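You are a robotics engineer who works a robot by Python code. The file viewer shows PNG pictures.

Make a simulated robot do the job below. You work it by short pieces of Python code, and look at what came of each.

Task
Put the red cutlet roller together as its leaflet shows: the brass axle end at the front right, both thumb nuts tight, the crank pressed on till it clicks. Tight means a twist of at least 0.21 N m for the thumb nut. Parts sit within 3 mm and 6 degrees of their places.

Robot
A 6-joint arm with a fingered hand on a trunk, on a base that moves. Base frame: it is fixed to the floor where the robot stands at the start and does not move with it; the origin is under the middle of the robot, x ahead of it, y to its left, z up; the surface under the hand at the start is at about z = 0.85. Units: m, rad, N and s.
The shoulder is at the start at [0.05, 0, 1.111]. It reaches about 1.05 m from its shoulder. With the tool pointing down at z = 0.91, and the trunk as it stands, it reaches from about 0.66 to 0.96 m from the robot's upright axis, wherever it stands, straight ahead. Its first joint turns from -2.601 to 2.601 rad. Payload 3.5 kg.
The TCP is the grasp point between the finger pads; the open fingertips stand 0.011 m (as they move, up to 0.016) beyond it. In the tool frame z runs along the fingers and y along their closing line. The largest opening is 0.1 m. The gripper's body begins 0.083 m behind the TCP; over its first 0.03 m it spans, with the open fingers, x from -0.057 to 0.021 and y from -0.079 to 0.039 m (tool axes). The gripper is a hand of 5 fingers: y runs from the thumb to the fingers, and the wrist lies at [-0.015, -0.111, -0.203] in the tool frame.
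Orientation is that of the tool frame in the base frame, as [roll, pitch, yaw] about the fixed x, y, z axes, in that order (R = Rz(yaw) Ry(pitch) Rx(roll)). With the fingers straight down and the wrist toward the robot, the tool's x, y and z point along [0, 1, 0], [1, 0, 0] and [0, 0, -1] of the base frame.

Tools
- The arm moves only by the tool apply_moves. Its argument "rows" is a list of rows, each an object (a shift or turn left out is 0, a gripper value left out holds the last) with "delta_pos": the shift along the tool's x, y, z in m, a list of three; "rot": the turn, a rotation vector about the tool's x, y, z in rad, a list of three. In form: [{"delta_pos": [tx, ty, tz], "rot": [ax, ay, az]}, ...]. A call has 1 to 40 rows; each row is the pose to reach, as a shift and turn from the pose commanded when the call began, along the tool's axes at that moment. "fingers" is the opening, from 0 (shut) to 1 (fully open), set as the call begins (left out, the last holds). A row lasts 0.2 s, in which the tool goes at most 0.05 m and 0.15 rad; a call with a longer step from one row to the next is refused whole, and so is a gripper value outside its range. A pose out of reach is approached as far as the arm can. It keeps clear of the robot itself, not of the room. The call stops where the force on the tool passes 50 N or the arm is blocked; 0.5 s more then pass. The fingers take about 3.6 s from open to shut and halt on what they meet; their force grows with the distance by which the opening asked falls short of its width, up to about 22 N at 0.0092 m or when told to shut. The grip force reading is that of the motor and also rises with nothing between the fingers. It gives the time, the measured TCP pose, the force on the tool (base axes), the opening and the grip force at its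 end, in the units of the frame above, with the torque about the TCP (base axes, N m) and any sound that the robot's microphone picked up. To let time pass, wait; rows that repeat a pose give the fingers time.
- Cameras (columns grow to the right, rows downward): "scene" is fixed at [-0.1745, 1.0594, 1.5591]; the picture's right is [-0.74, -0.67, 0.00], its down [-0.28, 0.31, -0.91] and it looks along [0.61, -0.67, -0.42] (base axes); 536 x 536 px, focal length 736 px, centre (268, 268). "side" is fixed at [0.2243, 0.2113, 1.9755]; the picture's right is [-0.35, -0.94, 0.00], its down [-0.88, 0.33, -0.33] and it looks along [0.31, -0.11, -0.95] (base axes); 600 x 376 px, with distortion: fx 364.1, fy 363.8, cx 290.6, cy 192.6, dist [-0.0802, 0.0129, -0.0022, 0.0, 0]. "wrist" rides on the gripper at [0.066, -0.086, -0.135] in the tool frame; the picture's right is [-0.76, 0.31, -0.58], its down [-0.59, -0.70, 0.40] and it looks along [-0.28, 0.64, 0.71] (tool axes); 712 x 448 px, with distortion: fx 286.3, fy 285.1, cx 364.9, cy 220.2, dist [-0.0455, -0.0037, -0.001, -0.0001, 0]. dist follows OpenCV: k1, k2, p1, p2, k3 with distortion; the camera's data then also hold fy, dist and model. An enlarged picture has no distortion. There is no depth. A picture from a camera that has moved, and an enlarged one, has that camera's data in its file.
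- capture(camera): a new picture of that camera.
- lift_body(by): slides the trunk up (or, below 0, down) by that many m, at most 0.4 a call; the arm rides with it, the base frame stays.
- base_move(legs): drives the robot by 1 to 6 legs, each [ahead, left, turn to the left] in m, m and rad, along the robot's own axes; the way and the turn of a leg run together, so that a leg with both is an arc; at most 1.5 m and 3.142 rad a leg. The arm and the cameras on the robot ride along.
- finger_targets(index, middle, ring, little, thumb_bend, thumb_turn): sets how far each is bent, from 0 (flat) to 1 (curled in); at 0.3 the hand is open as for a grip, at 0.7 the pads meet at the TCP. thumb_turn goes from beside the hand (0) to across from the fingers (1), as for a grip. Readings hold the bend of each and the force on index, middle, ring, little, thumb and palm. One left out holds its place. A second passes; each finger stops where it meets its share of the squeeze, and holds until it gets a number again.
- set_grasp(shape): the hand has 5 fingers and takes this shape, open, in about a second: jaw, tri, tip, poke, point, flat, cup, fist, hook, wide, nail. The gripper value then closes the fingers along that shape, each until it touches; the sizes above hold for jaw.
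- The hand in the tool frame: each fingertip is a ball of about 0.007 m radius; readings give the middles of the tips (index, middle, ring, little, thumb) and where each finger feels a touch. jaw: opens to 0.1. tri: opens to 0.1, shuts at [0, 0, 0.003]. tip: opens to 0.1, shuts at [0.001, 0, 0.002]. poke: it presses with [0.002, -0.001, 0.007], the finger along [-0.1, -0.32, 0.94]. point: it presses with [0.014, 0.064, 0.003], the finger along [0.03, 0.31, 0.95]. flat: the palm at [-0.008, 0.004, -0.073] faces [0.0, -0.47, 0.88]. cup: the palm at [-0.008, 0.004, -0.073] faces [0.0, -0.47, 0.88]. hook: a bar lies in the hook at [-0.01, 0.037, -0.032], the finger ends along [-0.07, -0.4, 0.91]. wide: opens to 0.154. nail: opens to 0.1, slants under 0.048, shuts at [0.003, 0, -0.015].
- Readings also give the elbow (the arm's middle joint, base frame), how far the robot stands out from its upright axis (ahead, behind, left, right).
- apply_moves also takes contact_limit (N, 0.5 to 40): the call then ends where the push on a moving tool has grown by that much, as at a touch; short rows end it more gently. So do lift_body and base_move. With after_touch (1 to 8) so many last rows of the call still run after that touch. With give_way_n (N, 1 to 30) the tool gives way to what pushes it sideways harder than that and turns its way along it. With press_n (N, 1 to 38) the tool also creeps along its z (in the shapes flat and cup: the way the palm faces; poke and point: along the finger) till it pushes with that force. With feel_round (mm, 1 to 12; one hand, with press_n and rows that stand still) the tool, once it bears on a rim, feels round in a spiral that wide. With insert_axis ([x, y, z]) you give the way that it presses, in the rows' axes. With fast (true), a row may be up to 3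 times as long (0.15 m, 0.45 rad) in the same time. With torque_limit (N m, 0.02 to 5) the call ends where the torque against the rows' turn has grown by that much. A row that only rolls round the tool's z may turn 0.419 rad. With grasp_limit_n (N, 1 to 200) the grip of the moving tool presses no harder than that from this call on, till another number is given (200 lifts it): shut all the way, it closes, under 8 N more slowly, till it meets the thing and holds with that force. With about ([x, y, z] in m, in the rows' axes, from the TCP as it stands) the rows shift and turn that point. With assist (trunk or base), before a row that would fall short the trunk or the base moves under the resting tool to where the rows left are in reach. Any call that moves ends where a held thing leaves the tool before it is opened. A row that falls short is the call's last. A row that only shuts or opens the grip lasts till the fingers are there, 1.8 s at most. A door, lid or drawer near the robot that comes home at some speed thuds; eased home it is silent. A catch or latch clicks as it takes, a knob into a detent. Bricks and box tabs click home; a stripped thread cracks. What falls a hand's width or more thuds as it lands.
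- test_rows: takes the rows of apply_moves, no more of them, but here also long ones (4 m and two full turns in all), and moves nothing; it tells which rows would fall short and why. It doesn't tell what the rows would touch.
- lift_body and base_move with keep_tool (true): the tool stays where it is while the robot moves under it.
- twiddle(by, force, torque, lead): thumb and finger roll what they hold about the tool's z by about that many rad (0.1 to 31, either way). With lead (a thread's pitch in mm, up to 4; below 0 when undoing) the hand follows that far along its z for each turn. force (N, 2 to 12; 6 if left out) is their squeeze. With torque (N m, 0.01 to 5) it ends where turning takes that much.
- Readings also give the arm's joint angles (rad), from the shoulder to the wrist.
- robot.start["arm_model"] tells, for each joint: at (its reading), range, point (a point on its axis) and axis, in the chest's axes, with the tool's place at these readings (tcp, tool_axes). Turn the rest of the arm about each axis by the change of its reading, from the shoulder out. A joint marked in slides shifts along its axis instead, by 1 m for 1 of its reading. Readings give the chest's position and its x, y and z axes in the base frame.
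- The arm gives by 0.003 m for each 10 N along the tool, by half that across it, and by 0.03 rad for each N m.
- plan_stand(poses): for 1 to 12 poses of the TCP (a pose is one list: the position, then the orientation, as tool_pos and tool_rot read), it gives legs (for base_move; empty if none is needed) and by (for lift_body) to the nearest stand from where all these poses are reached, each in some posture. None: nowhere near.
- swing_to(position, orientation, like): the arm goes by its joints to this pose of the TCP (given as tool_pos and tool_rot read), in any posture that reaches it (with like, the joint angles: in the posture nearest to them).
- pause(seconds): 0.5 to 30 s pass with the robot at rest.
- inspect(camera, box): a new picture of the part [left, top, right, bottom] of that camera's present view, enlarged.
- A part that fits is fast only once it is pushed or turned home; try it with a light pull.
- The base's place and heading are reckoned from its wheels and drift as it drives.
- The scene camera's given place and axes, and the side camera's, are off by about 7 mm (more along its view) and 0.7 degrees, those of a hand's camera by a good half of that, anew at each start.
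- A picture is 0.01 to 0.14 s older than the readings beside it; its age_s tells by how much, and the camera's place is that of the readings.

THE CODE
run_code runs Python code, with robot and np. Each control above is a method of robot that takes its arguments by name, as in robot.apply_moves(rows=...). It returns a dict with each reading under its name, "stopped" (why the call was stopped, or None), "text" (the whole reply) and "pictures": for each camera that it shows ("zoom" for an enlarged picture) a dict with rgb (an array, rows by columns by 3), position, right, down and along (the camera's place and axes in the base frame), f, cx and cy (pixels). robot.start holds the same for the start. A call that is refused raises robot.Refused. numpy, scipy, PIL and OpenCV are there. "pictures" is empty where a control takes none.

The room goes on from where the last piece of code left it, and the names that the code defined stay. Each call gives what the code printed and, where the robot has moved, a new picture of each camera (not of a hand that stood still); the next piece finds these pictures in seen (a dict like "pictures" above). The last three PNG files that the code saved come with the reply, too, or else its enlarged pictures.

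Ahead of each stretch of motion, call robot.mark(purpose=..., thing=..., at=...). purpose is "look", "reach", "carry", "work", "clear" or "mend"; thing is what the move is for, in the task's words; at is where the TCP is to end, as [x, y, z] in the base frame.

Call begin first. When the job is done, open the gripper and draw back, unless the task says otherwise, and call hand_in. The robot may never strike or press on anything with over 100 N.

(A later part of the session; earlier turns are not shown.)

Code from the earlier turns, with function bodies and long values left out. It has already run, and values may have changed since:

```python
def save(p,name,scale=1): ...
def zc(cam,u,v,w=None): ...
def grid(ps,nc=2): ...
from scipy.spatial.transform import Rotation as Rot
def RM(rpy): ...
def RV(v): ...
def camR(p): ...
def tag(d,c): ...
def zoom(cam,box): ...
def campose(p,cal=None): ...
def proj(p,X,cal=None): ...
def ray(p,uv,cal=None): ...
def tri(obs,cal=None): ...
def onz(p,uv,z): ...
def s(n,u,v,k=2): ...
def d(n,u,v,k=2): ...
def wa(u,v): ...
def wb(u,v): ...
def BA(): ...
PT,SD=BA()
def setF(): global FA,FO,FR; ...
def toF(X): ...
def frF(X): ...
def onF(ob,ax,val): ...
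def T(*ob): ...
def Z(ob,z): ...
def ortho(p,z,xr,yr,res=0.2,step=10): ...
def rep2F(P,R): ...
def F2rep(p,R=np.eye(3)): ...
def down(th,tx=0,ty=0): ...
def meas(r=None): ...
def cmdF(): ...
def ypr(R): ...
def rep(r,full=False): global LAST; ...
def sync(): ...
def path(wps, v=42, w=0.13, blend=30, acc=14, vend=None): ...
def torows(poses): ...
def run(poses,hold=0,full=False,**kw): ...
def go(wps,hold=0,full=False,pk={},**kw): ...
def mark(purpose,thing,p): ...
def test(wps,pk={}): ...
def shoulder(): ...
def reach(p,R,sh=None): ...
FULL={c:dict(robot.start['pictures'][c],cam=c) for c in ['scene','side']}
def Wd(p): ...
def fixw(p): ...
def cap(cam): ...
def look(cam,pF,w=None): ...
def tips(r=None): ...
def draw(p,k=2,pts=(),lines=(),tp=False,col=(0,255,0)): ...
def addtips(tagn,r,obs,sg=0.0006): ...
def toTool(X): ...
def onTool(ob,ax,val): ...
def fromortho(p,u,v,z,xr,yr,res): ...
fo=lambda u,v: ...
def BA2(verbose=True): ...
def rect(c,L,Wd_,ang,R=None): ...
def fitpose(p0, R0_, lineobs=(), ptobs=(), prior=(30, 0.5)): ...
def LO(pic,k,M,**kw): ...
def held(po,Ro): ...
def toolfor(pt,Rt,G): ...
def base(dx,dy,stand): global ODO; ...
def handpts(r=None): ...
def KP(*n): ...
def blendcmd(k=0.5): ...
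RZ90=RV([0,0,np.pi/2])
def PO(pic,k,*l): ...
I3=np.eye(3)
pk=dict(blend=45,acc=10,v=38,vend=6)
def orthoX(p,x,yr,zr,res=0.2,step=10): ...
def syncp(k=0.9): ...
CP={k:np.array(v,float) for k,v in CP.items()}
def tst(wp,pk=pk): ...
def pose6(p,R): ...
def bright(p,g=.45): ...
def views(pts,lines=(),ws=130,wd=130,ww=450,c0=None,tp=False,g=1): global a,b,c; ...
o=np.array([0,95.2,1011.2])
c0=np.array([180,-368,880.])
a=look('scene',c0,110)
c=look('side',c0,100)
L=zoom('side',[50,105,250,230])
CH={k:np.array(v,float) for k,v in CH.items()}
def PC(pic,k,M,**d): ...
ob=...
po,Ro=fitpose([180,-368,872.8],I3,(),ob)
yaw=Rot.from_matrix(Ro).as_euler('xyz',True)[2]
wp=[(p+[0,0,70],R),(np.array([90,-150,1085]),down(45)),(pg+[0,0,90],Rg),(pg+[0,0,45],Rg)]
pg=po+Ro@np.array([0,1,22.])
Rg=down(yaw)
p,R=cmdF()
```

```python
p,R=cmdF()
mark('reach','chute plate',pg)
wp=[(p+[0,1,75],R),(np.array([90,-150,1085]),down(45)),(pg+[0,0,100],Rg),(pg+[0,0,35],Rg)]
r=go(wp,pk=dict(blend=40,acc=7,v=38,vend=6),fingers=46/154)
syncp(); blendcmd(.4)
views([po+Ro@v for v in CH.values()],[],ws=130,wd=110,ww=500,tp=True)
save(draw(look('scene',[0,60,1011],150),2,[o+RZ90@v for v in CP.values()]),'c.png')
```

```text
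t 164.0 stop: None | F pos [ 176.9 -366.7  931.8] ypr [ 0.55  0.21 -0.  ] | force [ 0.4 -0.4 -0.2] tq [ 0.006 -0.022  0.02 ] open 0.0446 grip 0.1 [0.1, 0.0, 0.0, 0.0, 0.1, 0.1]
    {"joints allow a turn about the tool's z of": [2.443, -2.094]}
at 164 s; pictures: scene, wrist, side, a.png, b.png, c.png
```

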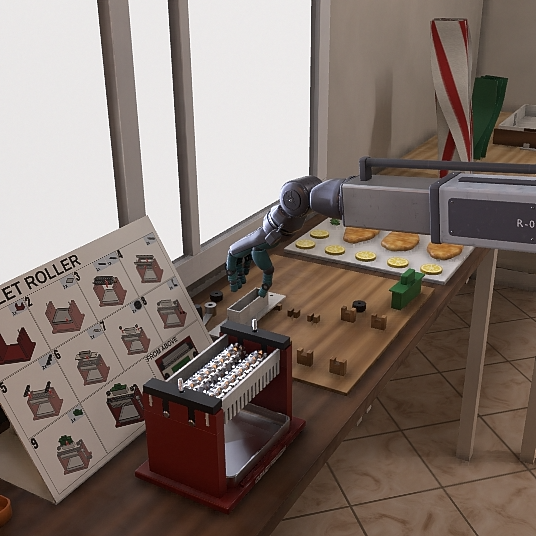

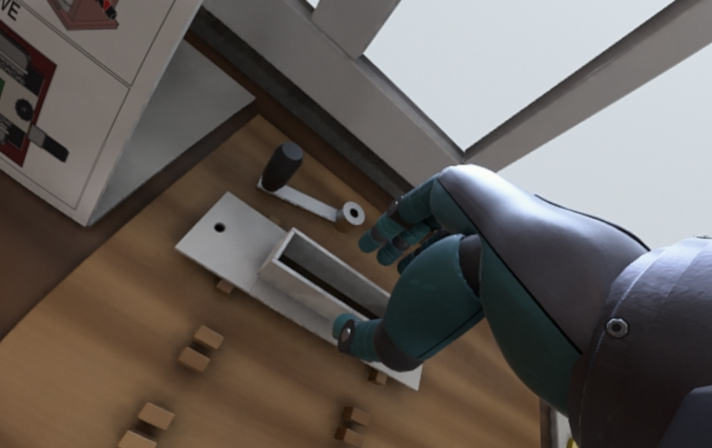

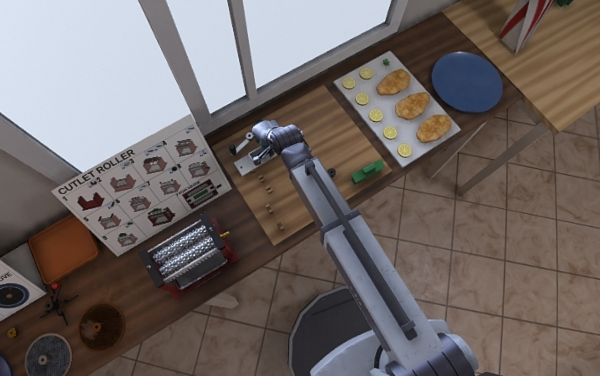

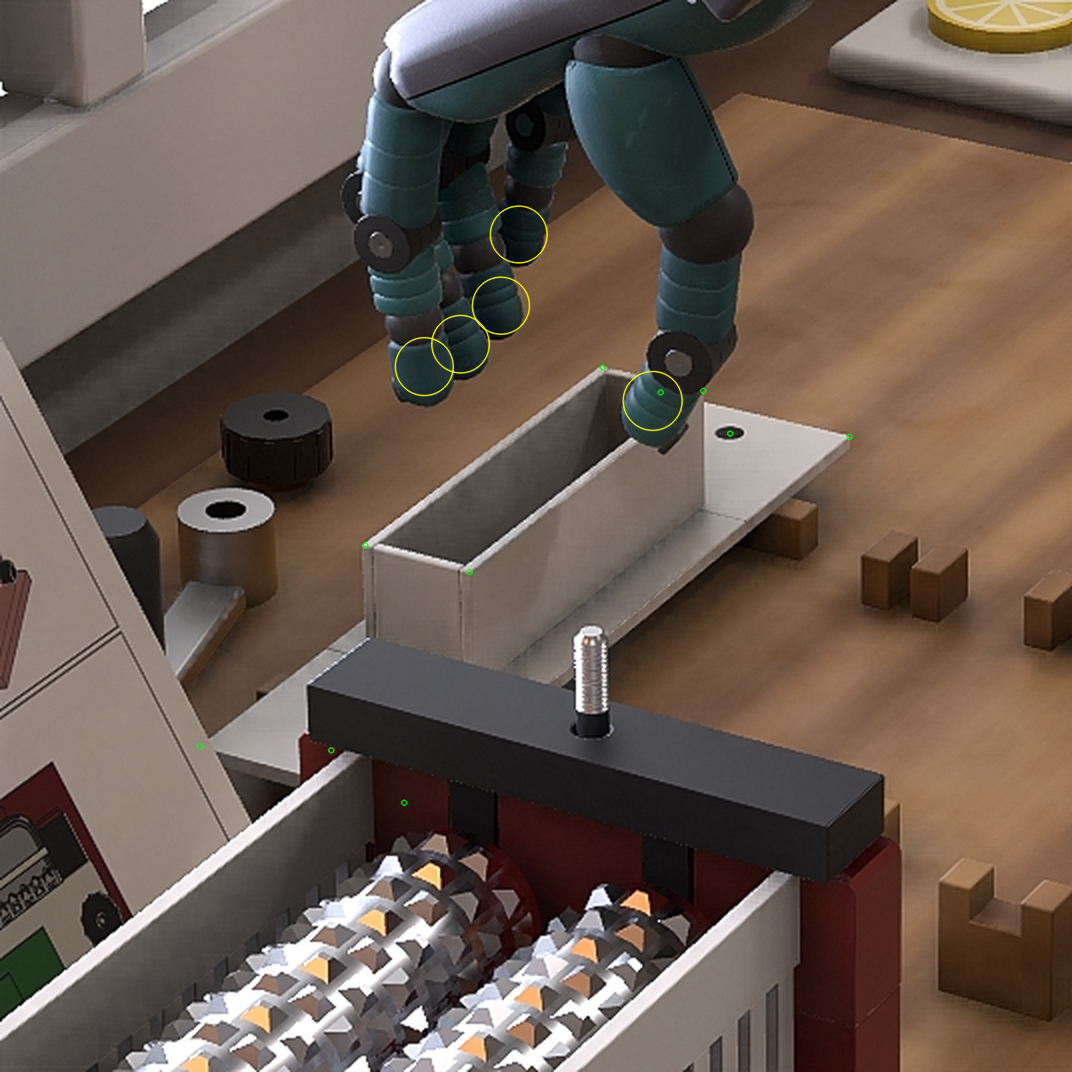

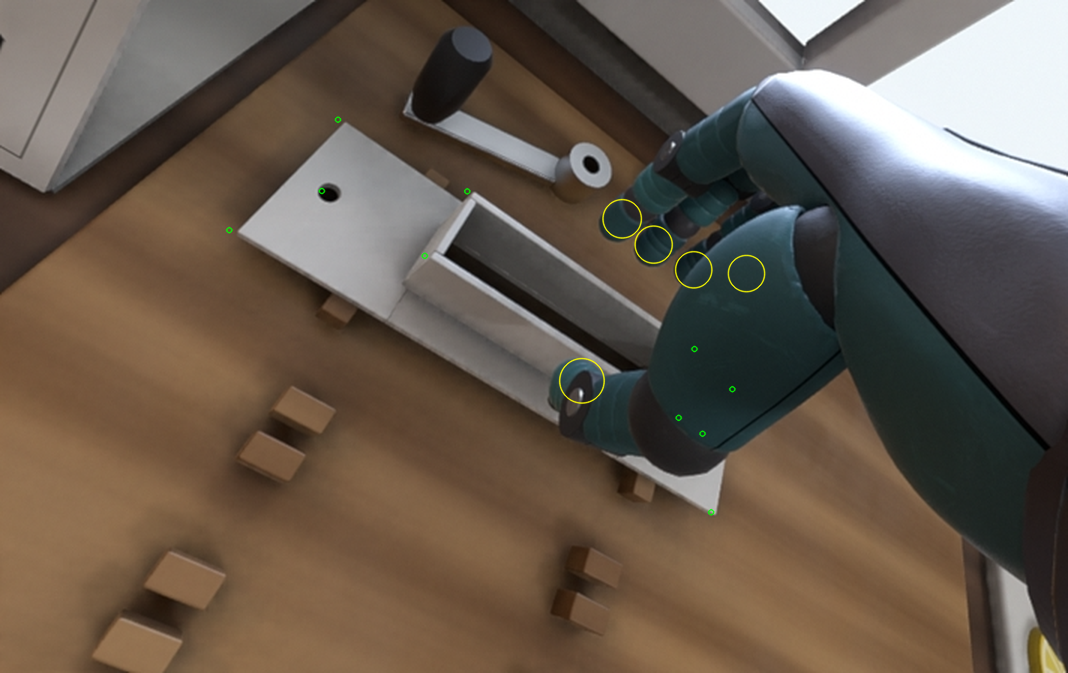

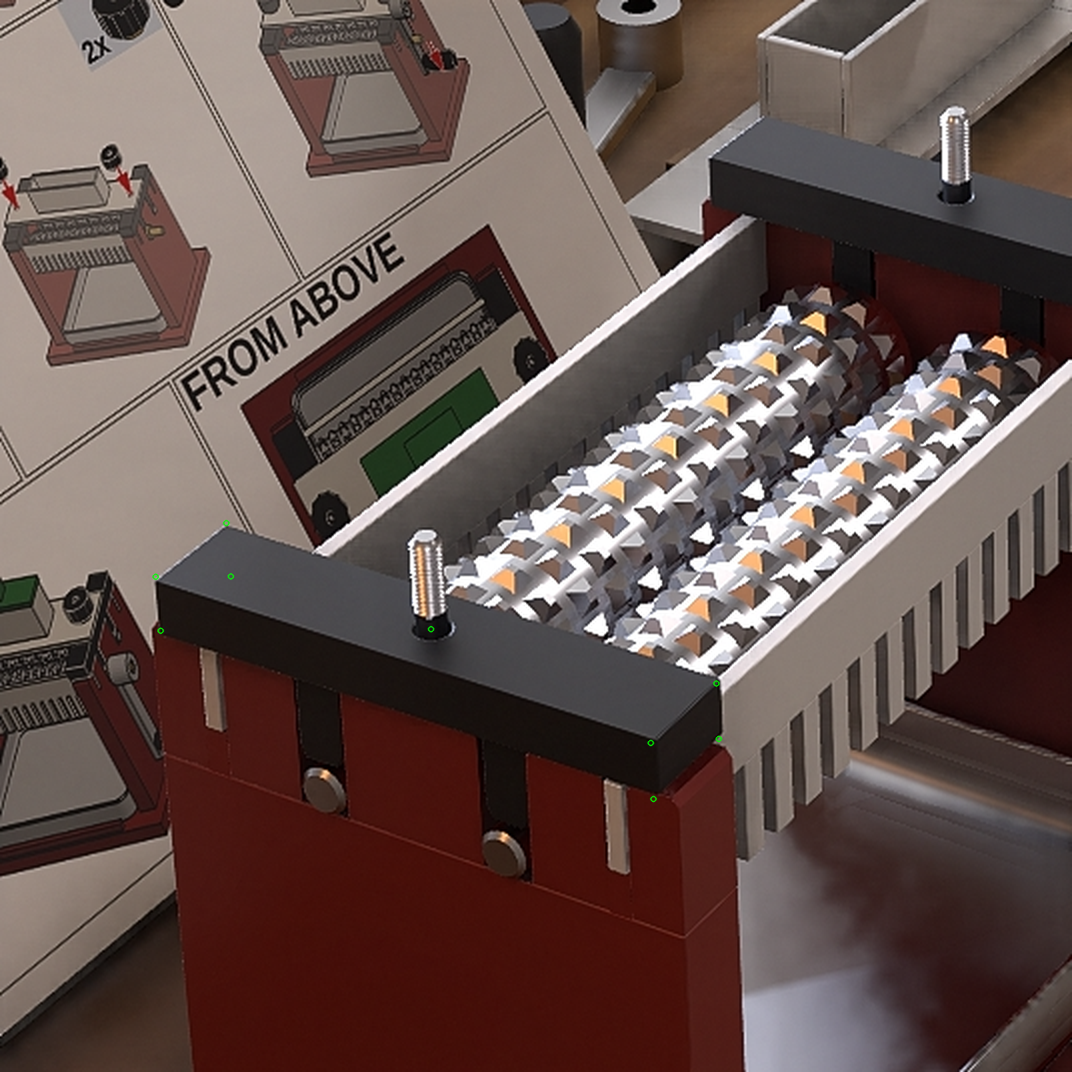

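```python
pg2=pg+[1.5,-1.5,0]
mark('reach','chute plate',pg2)
r=go([(pg2,Rg)],pk=dict(acc=8,v=15,vend=5),fingers=40/154)
print(np.round(tips(),1))
r=run([(pg2,Rg)],fingers=0,grasp_limit_n=12)
print(np.round(tips(),1))
views([po+Ro@v for v in CH.values()],[],ws=130,wd=110,ww=500,tp=False)
```

```text
t 165.2 stop: None | F pos [ 180.9 -367.3  893.6] ypr [ 0.55  0.21 -0.  ] | force [-0.4  0.4  0.2] tq [ 0.015 -0.024  0.01 ] open 0.0414 grip 0.1 [0.0, 0.0, 0.1, 0.0, 0.0, 0.1]
    {"joints allow a turn about the tool's z of": [2.443, -1.92]}
[[ 208.  -361.3  889.3]
 [ 207.6 -378.3  889.2]
 [ 208.2 -395.2  892.6]
 [ 209.5 -408.4  905.4]
 [ 154.1 -367.   891.4]]
t 167.0 stop: None | F pos [ 181.  -367.2  894.1] ypr [0.55 0.09 0.06] | force [-0.   0.4  0.8] tq [ 0.006 -0.022 -0.04 ] open 0.024 grip 11.6 [7.4, 3.0, 0.8, 0.0, 11.2, 0.0]
    {'mean force': [0.02, 0.04, 0.13], 'touch': [[0.0061, 0.012, 0.0035], [-0.0102, 0.012, 0.0028], [-0.0267, 0.0105, -0.0005], None, [0.0001, -0.0185, 0.0031]], "joints allow a turn about the tool's z of": [2.443, -1.92]}
[[ 198.  -361.3  890.3]
 [ 198.8 -378.6  891.1]
 [ 197.2 -394.1  893.9]
 [ 197.1 -409.2  905.4]
 [ 157.9 -365.7  891.1]]
at 167 s; pictures: scene, wrist, side, a.png, b.png, c.png
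```

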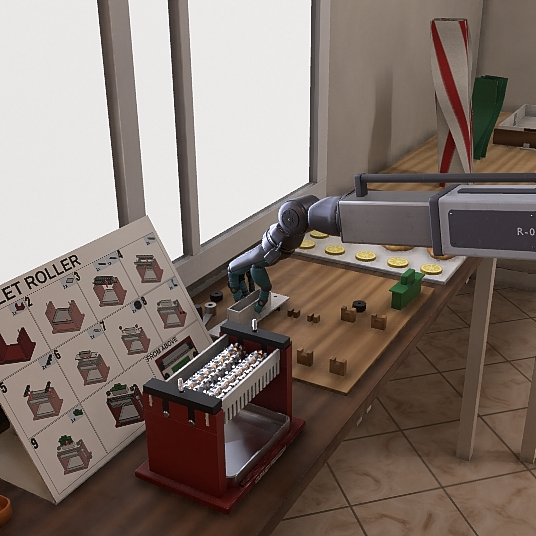

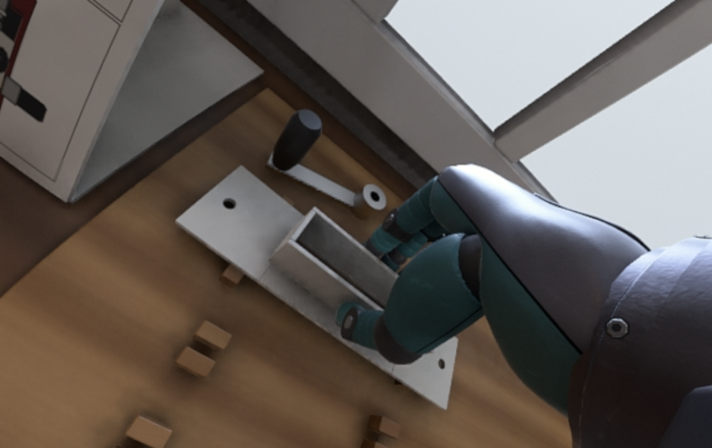

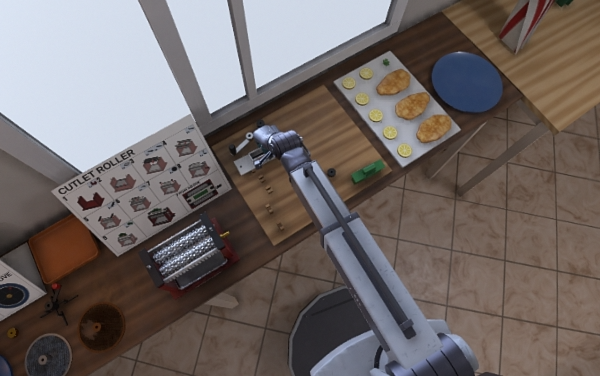

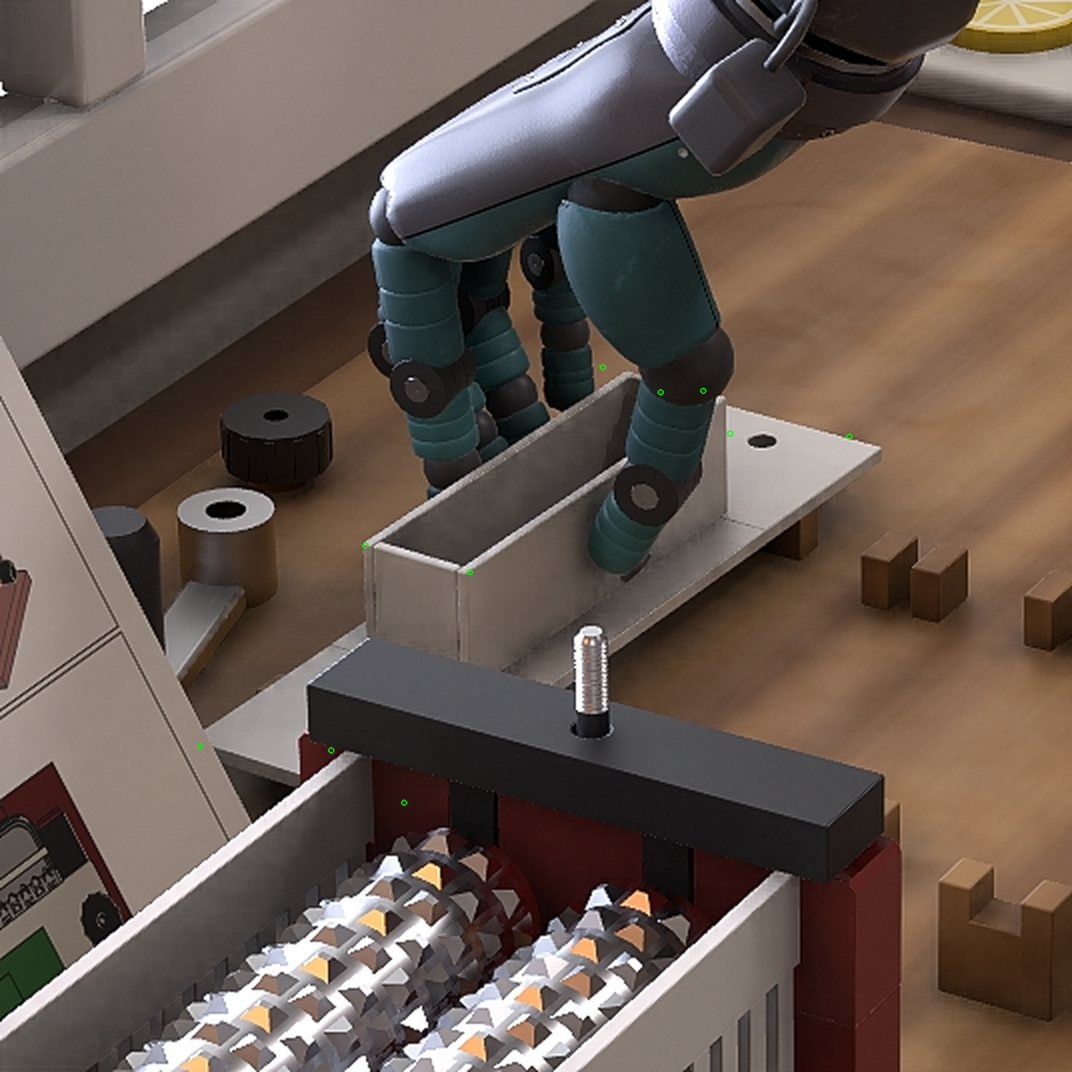

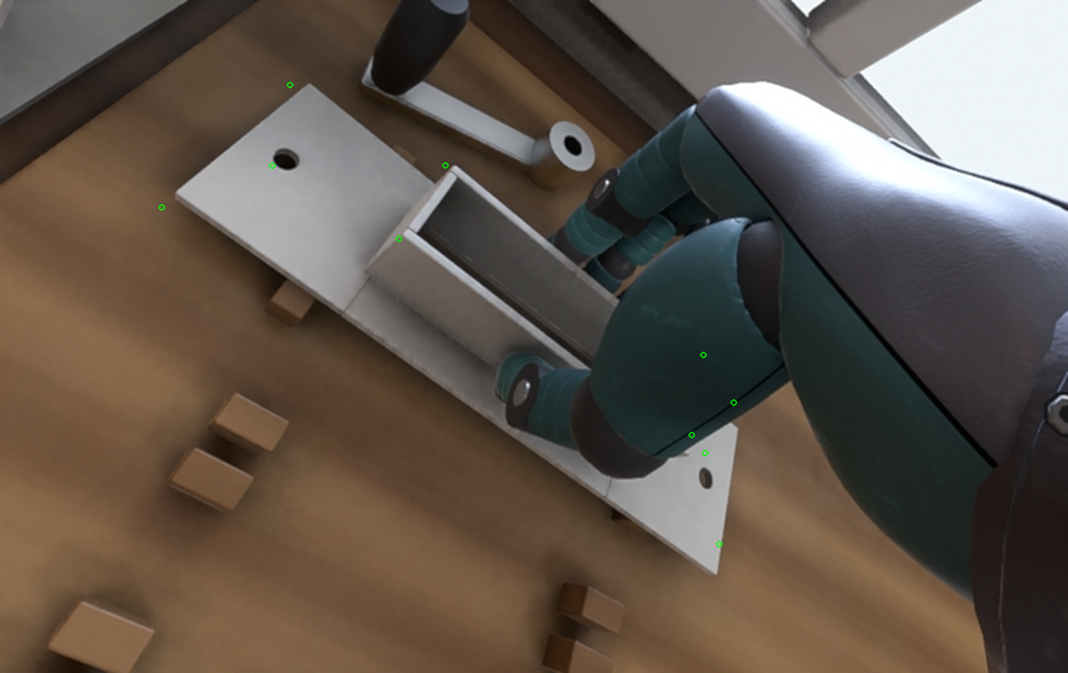

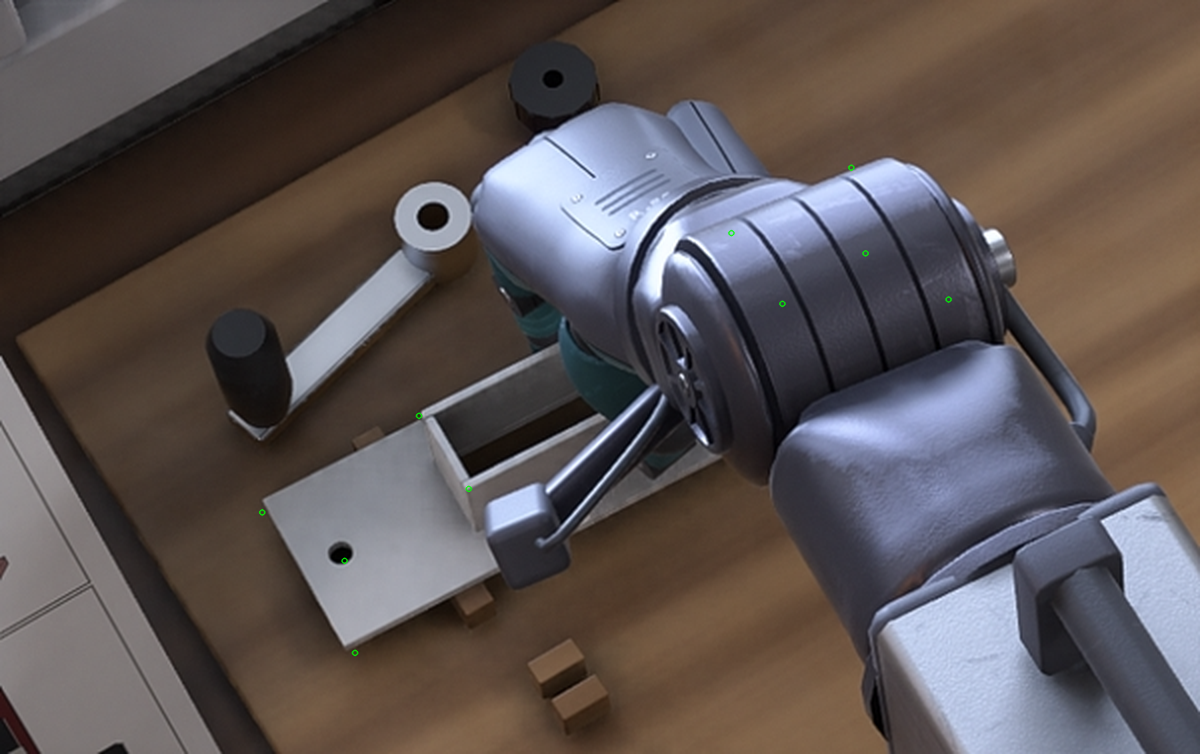

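```python
po2=po+[-2,-0.5,0]; Ro2=RV([0,0,np.radians(-2.6)])
G=held(po2,Ro2)
mark('carry','chute plate',toolfor([0,0,1014.2],I3,G)[0])
p,R=cmdF()
wp=[(p+[0,0,70],R),toolfor([95,-260,1060],I3,G)]
r=go(wp,pk=dict(blend=45,acc=7,v=38,vend=10))
p,R=meas(); pc=p+R@G[0]; Rc=R@G[1]
views([pc+Rc@v for v in CH.values()],[],ws=140,wd=130,ww=500,tp=False)
```

```text
t 169.7 stop: None | F pos [  97.7 -258.5 1083.5] ypr [ 3.13 -0.15  0.17] | force [-0.4  0.9 -0.4] tq [-0.017  0.014  0.   ] open 0.0239 grip 12.3 [7.1, 3.2, 1.8, 0.0, 11.9, 0.0]
    {'touch': [[0.0059, 0.0126, 0.0042], [-0.0108, 0.011, 0.0033], [-0.0267, 0.0099, -0.0006], None, [0.0, -0.0178, 0.0027]], "joints allow a turn about the tool's z of": [1.92, -1.047]}
at 170 s; pictures: scene, wrist, side, a.png, b.png, c.png
```

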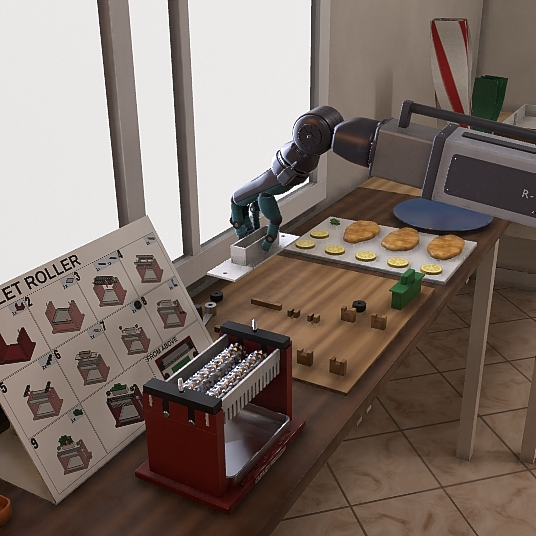

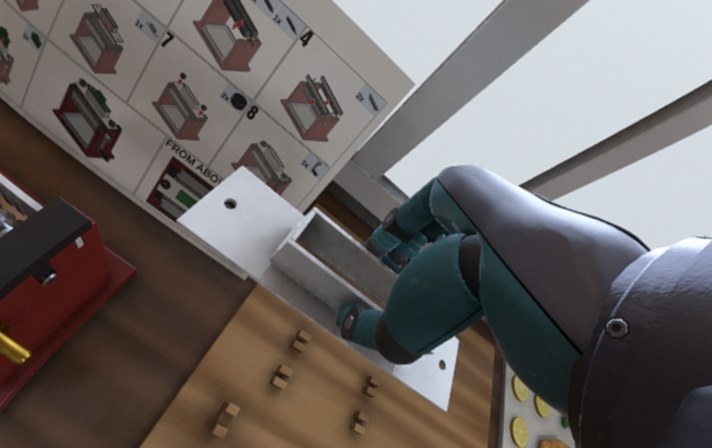

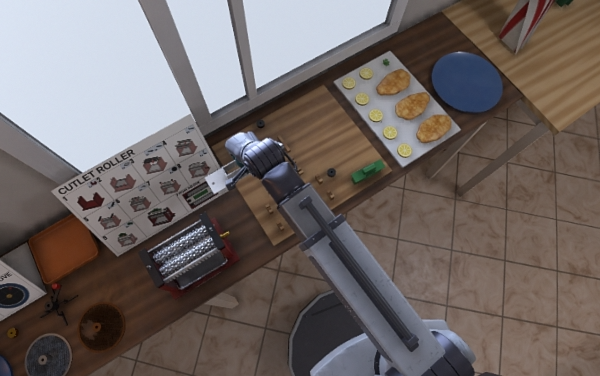

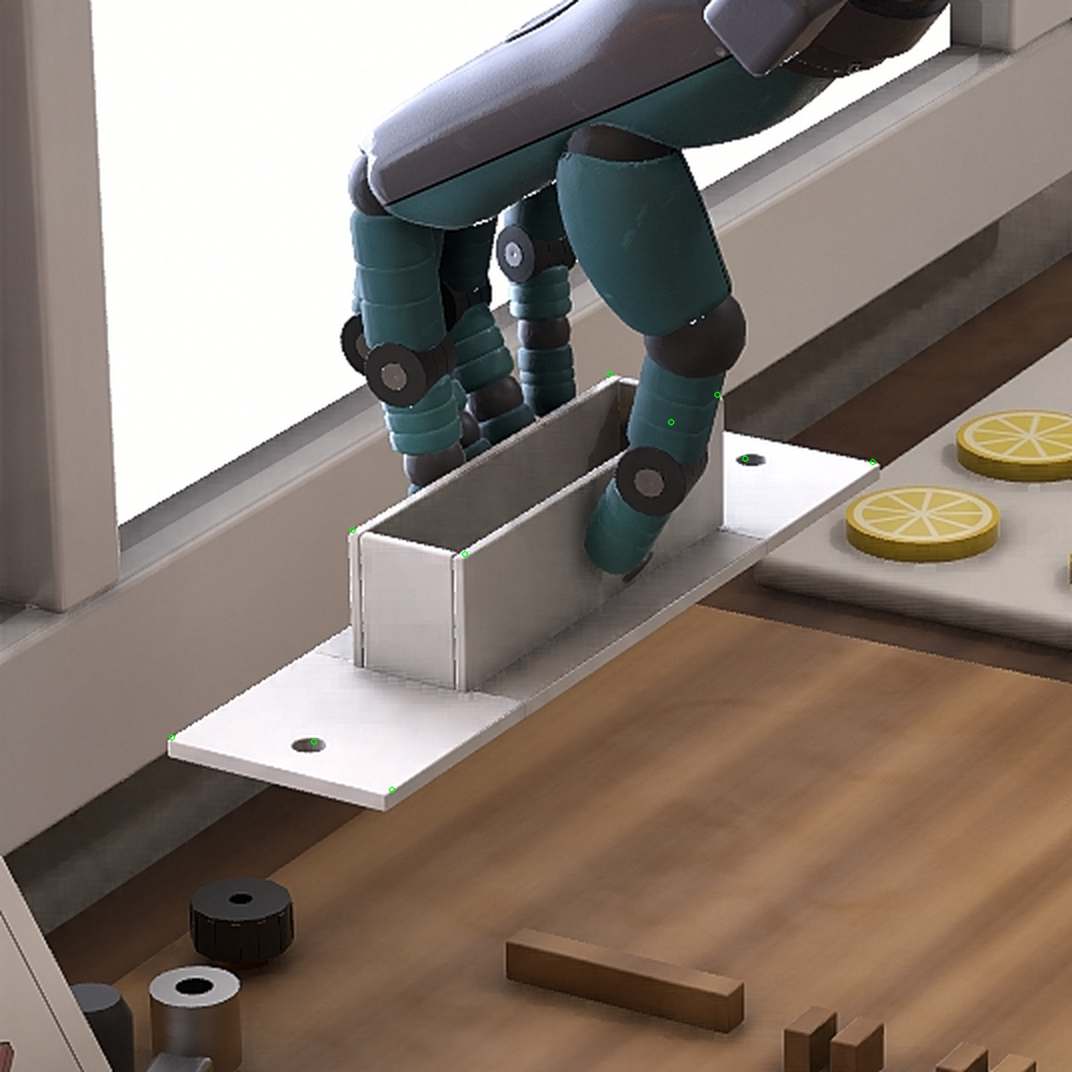

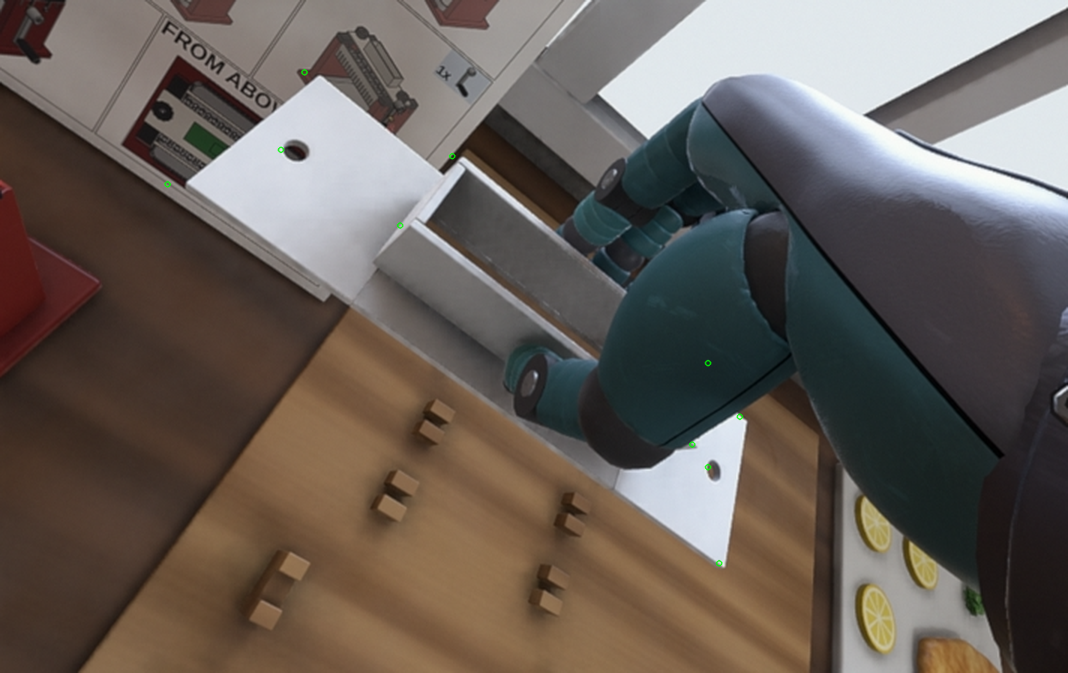

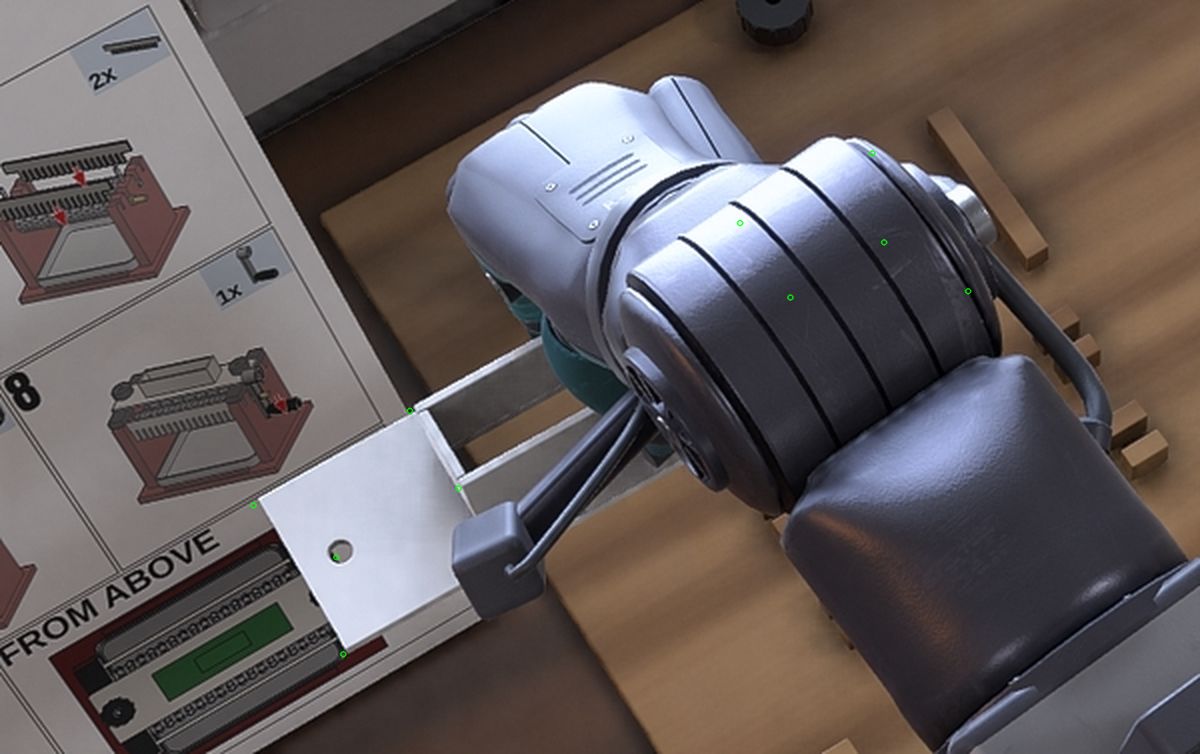

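```python
ob=PC(a,2,CH,hr=(751,460),hl=(308,745),fr=(880,464),bl=(166,739),fl=(386,795),Bbr=(616,376),Bfr=(723,397),Bfl=(463,555),Bbl=(351,532))+PC(c,2,CH,hl=(341,551),bl=(258,499),fl=(347,648),Bbl=(415,406),Bfl=(463,484))
pc,Rc=fitpose(pc,Rc,(),ob)
syncp(); blendcmd(.4); G=held(pc,Rc)
wp=[toolfor([10,-30,1058],I3,G),toolfor([0,0,1040],I3,G)]
if tst(wp): r=go(wp,pk=pk)
syncp(); blendcmd(.4)
p,R=cmdF(); pc=p+R@G[0]; Rc=R@G[1]
views([pc+Rc@v for v in CH.values()],[],ws=150,wd=130,ww=520,tp=False)
```

```text
pose [  95.1 -260.4 1060.2] rpy [-0.16 -0.45 -1.01] sd [0.2 0.2 0.1] [0.08 0.27 0.08] res [ 0.6 -0.1  1.  -0.3 -0.3  0.1  1.4 -0.1 -0.  -0.5 -0.3 -0.4 -0.6  0.2  0.   1.6  0.5  0.3 -0.7 -0.4 -0.  -0.9 -1.  -0.4 -0.3 -0.2 -0.8 -0. ]
every row is in reach [(535, 66), (540, 65)]
t 172.3 stop: None | F pos [   5.6    1.4 1060.6] ypr [3.88 0.44 0.34] | force [-0.1 -0.5 -1.3] tq [ 0.017 -0.014  0.   ] open 0.0221 grip 11.9 [6.5, 3.2, 2.0, 0.1, 11.7, 0.0]
    {'touch': [[0.0056, 0.0117, 0.0043], [-0.0113, 0.011, 0.0044], [-0.0266, 0.0101, -0.0001], None, [-0.0014, -0.0175, 0.003]], "joints allow a turn about the tool's z of": [1.571, -1.571]}
at 172 s; pictures: scene, wrist, side, a.png, b.png, c.png
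```

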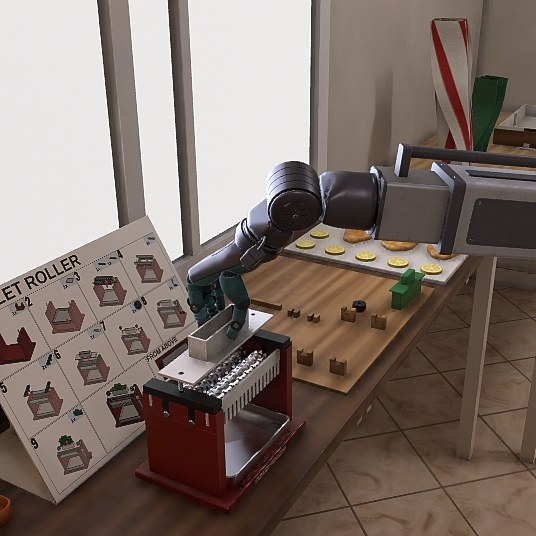

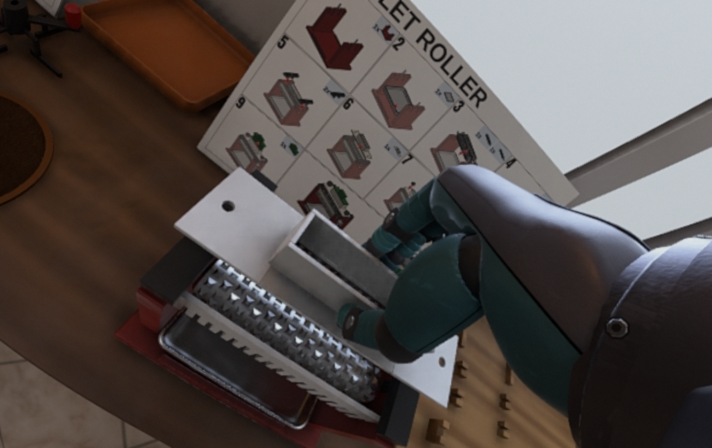

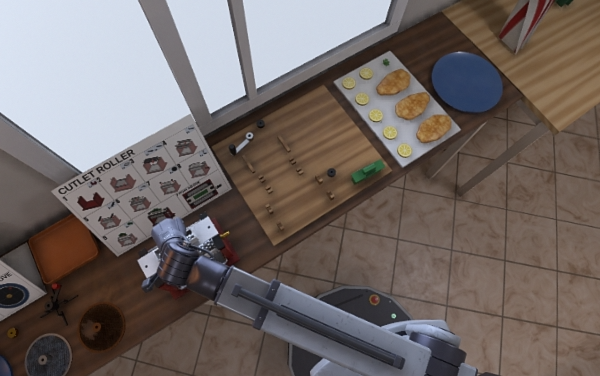

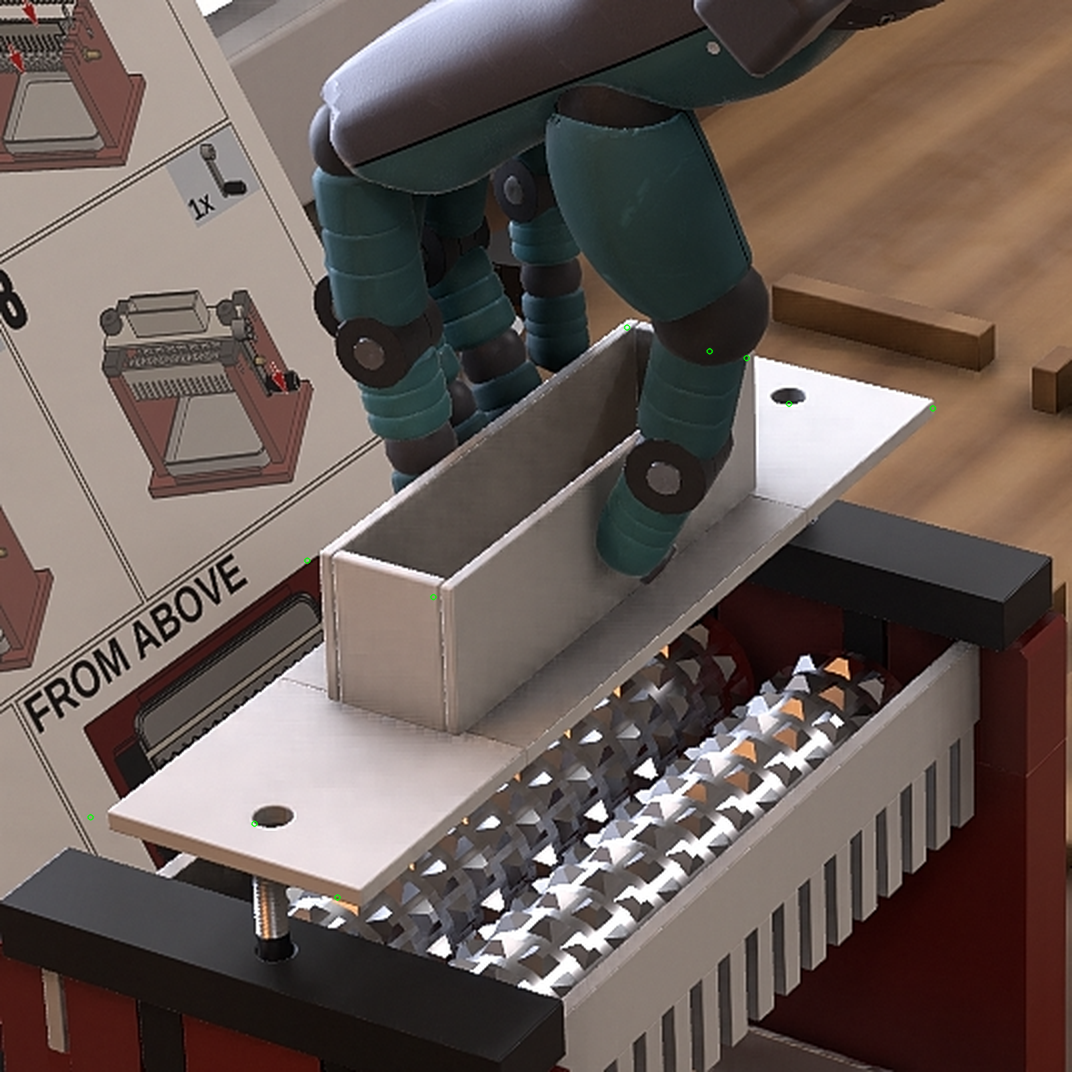

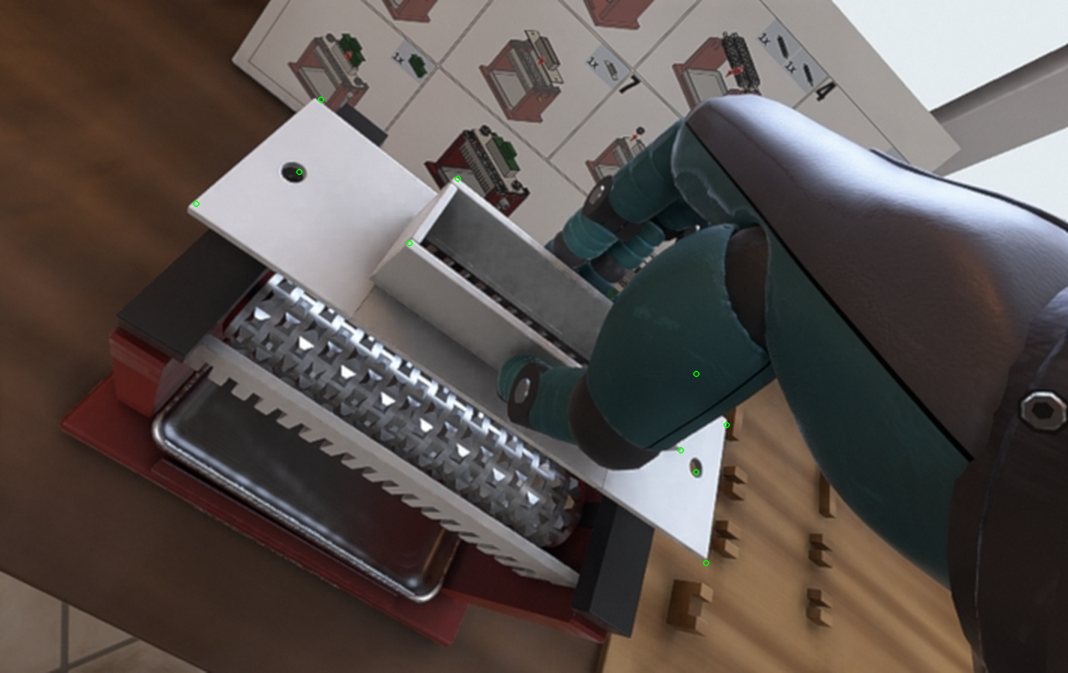

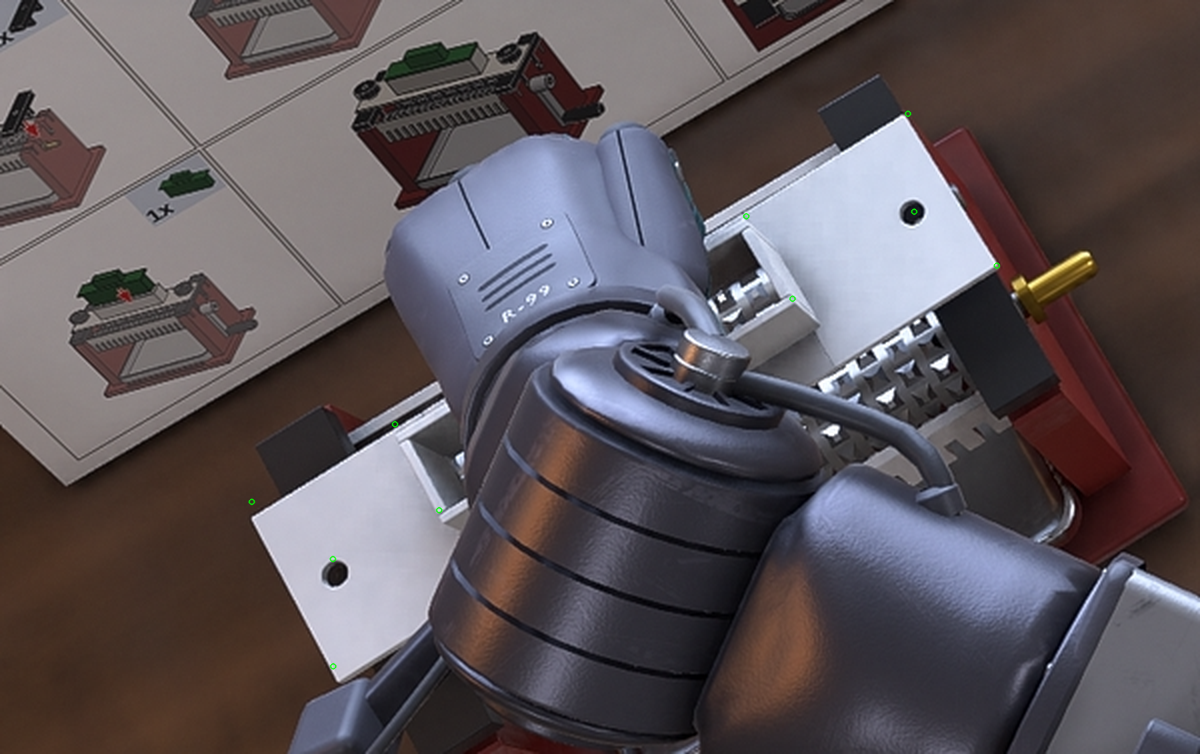

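```python
ob=PC(a,2,CH,hr=(787.5,396),hl=(272.5,816),fr=(934,400),bl=(106,811),fl=(360,891),Bbr=(629,320),Bfl=(451,588),Bbl=(320,552))+PC(c,2,CH,hl=(334.5,574),hr=(912,213),bl=(251,517),fl=(339,683),br=(904,115),fr=(997,266),Bbl=(394,434),Bfl=(443,522),Bbr=(745,221),Bfr=(794,303))
print(pc,Rot.from_matrix(Rc).as_euler('xyz',True))
pc,Rc=fitpose(pc,Rc,(),ob)
print(pc+Rc@CH['hl'],pc+Rc@CH['hr'])
print(T((a,np.array([787.5,396])/2),(c,np.array([912,213])/2)),T((a,np.array([272.5,816])/2),(c,np.array([334.5,574])/2)))
print([k for k in PT if 'st' in k.lower()]); print(cmdF()[0],meas()[0])
a2=look('scene',[0,95.2,1025],50); save(draw(a2,2,[[0,95.2,1011.2],[0,95.2,1014.2],[0,95.2,1031.3],pc+Rc@CH['hl']]),'a.png')
```

```text
[   2.5653   -0.3594 1037.5299] [ 0.0322  0.0245 -0.1259]
pose [  -0.1    0.3 1040.2] rpy [ 0.35 -0.29  1.17] sd [0.1 0.1 0.1] [0.08 0.23 0.06] res [ 0.9  0.2  0.2  0.4 -0.2  0.3  0.7  0.2  0.  -0.6  1.1 -0.1 -0.2  0.4  1.   0.5 -0.3 -0.6 -0.2 -0.3 -0.3  0.1 -1.1 -1.3 -0.5 -0.2 -0.6 -0.6  0.4  1.  -0.7
 -0.4 -0.4 -0.4 -0.6 -0.6]
[  -2.027    95.3876 1040.8259] [   1.8561  -94.8691 1039.6486]
(array([   1.9,  -94.8, 1039.7]), np.float64(0.3)) (array([  -2.2,   95.4, 1041. ]), np.float64(0.2))
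['studL', 'studR']
[   5.4033    1.4558 1060.7577] [   5.5679    1.4317 1060.6   ]
at 172 s; pictures: a.png
```

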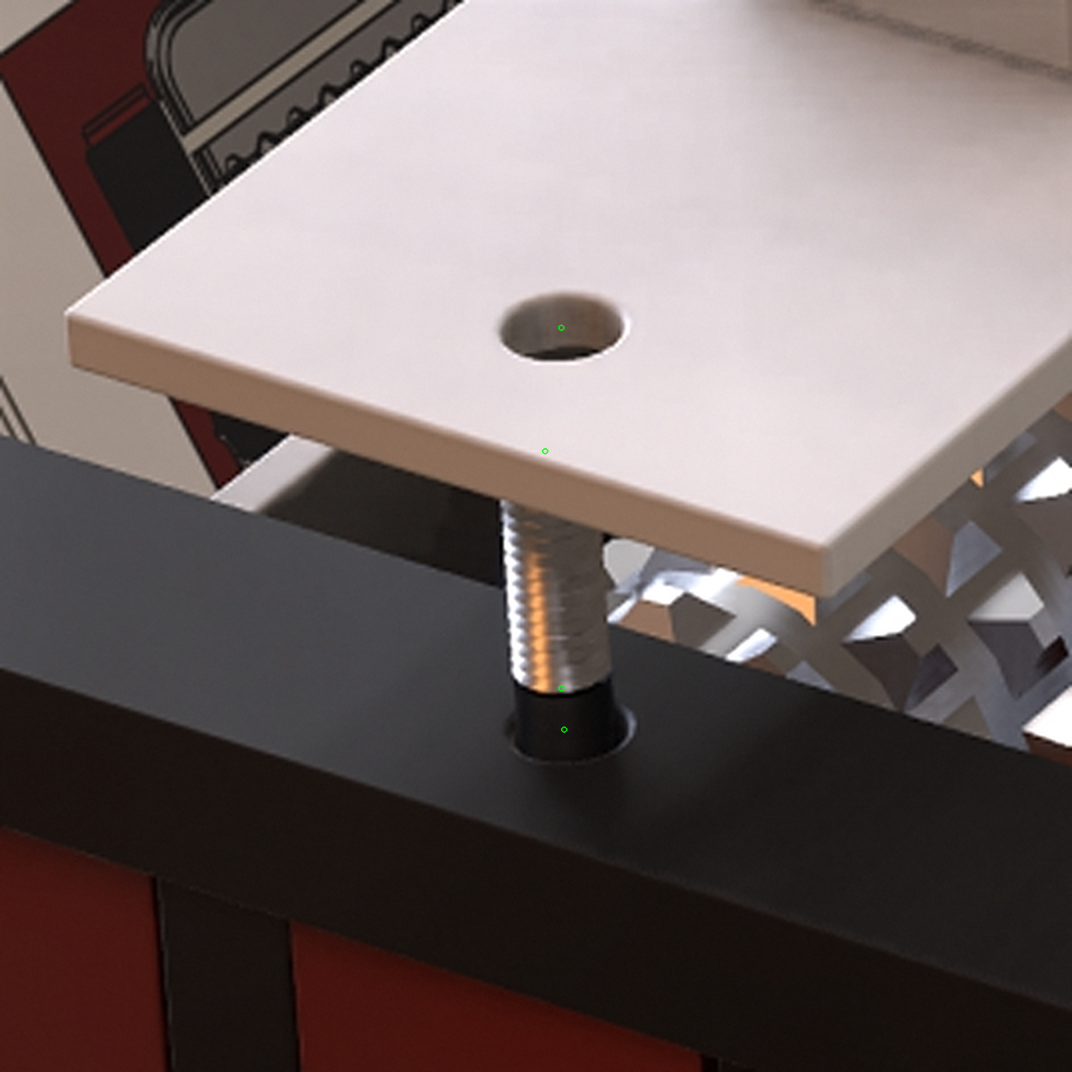

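```python
G=held(pc,Rc)
poses=[toolfor([0,0,z],I3,G) for z in [1039,1037.5,1036,1034,1031]]
r=run(poses,contact_limit=3.5)
p,R=meas(); pc=p+R@G[0]; Rc=R@G[1]; print(pc)
views([pc+Rc@v for v in CH.values()],[],ws=150,wd=130,ww=520,tp=False)
```

```text
t 173.8 stop: None | F pos [   4.6    1.  1050.4] ypr [2.9  1.01 0.11] | force [-0.3 -0.3 -0.9] tq [-0.034 -0.013 -0.01 ] open 0.0221 grip 12.3 [6.7, 3.3, 1.9, 0.0, 11.6, 0.0]
    {'touch': [[0.0055, 0.0122, 0.0042], [-0.011, 0.0111, 0.0039], [-0.0272, 0.0099, 0.0005], None, [-0.001, -0.0184, 0.0031]], "joints allow a turn about the tool's z of": [1.571, -1.571]}
[  -1.1643   -0.1228 1029.9421]
at 174 s; pictures: scene, wrist, side, a.png, b.png, c.png
```

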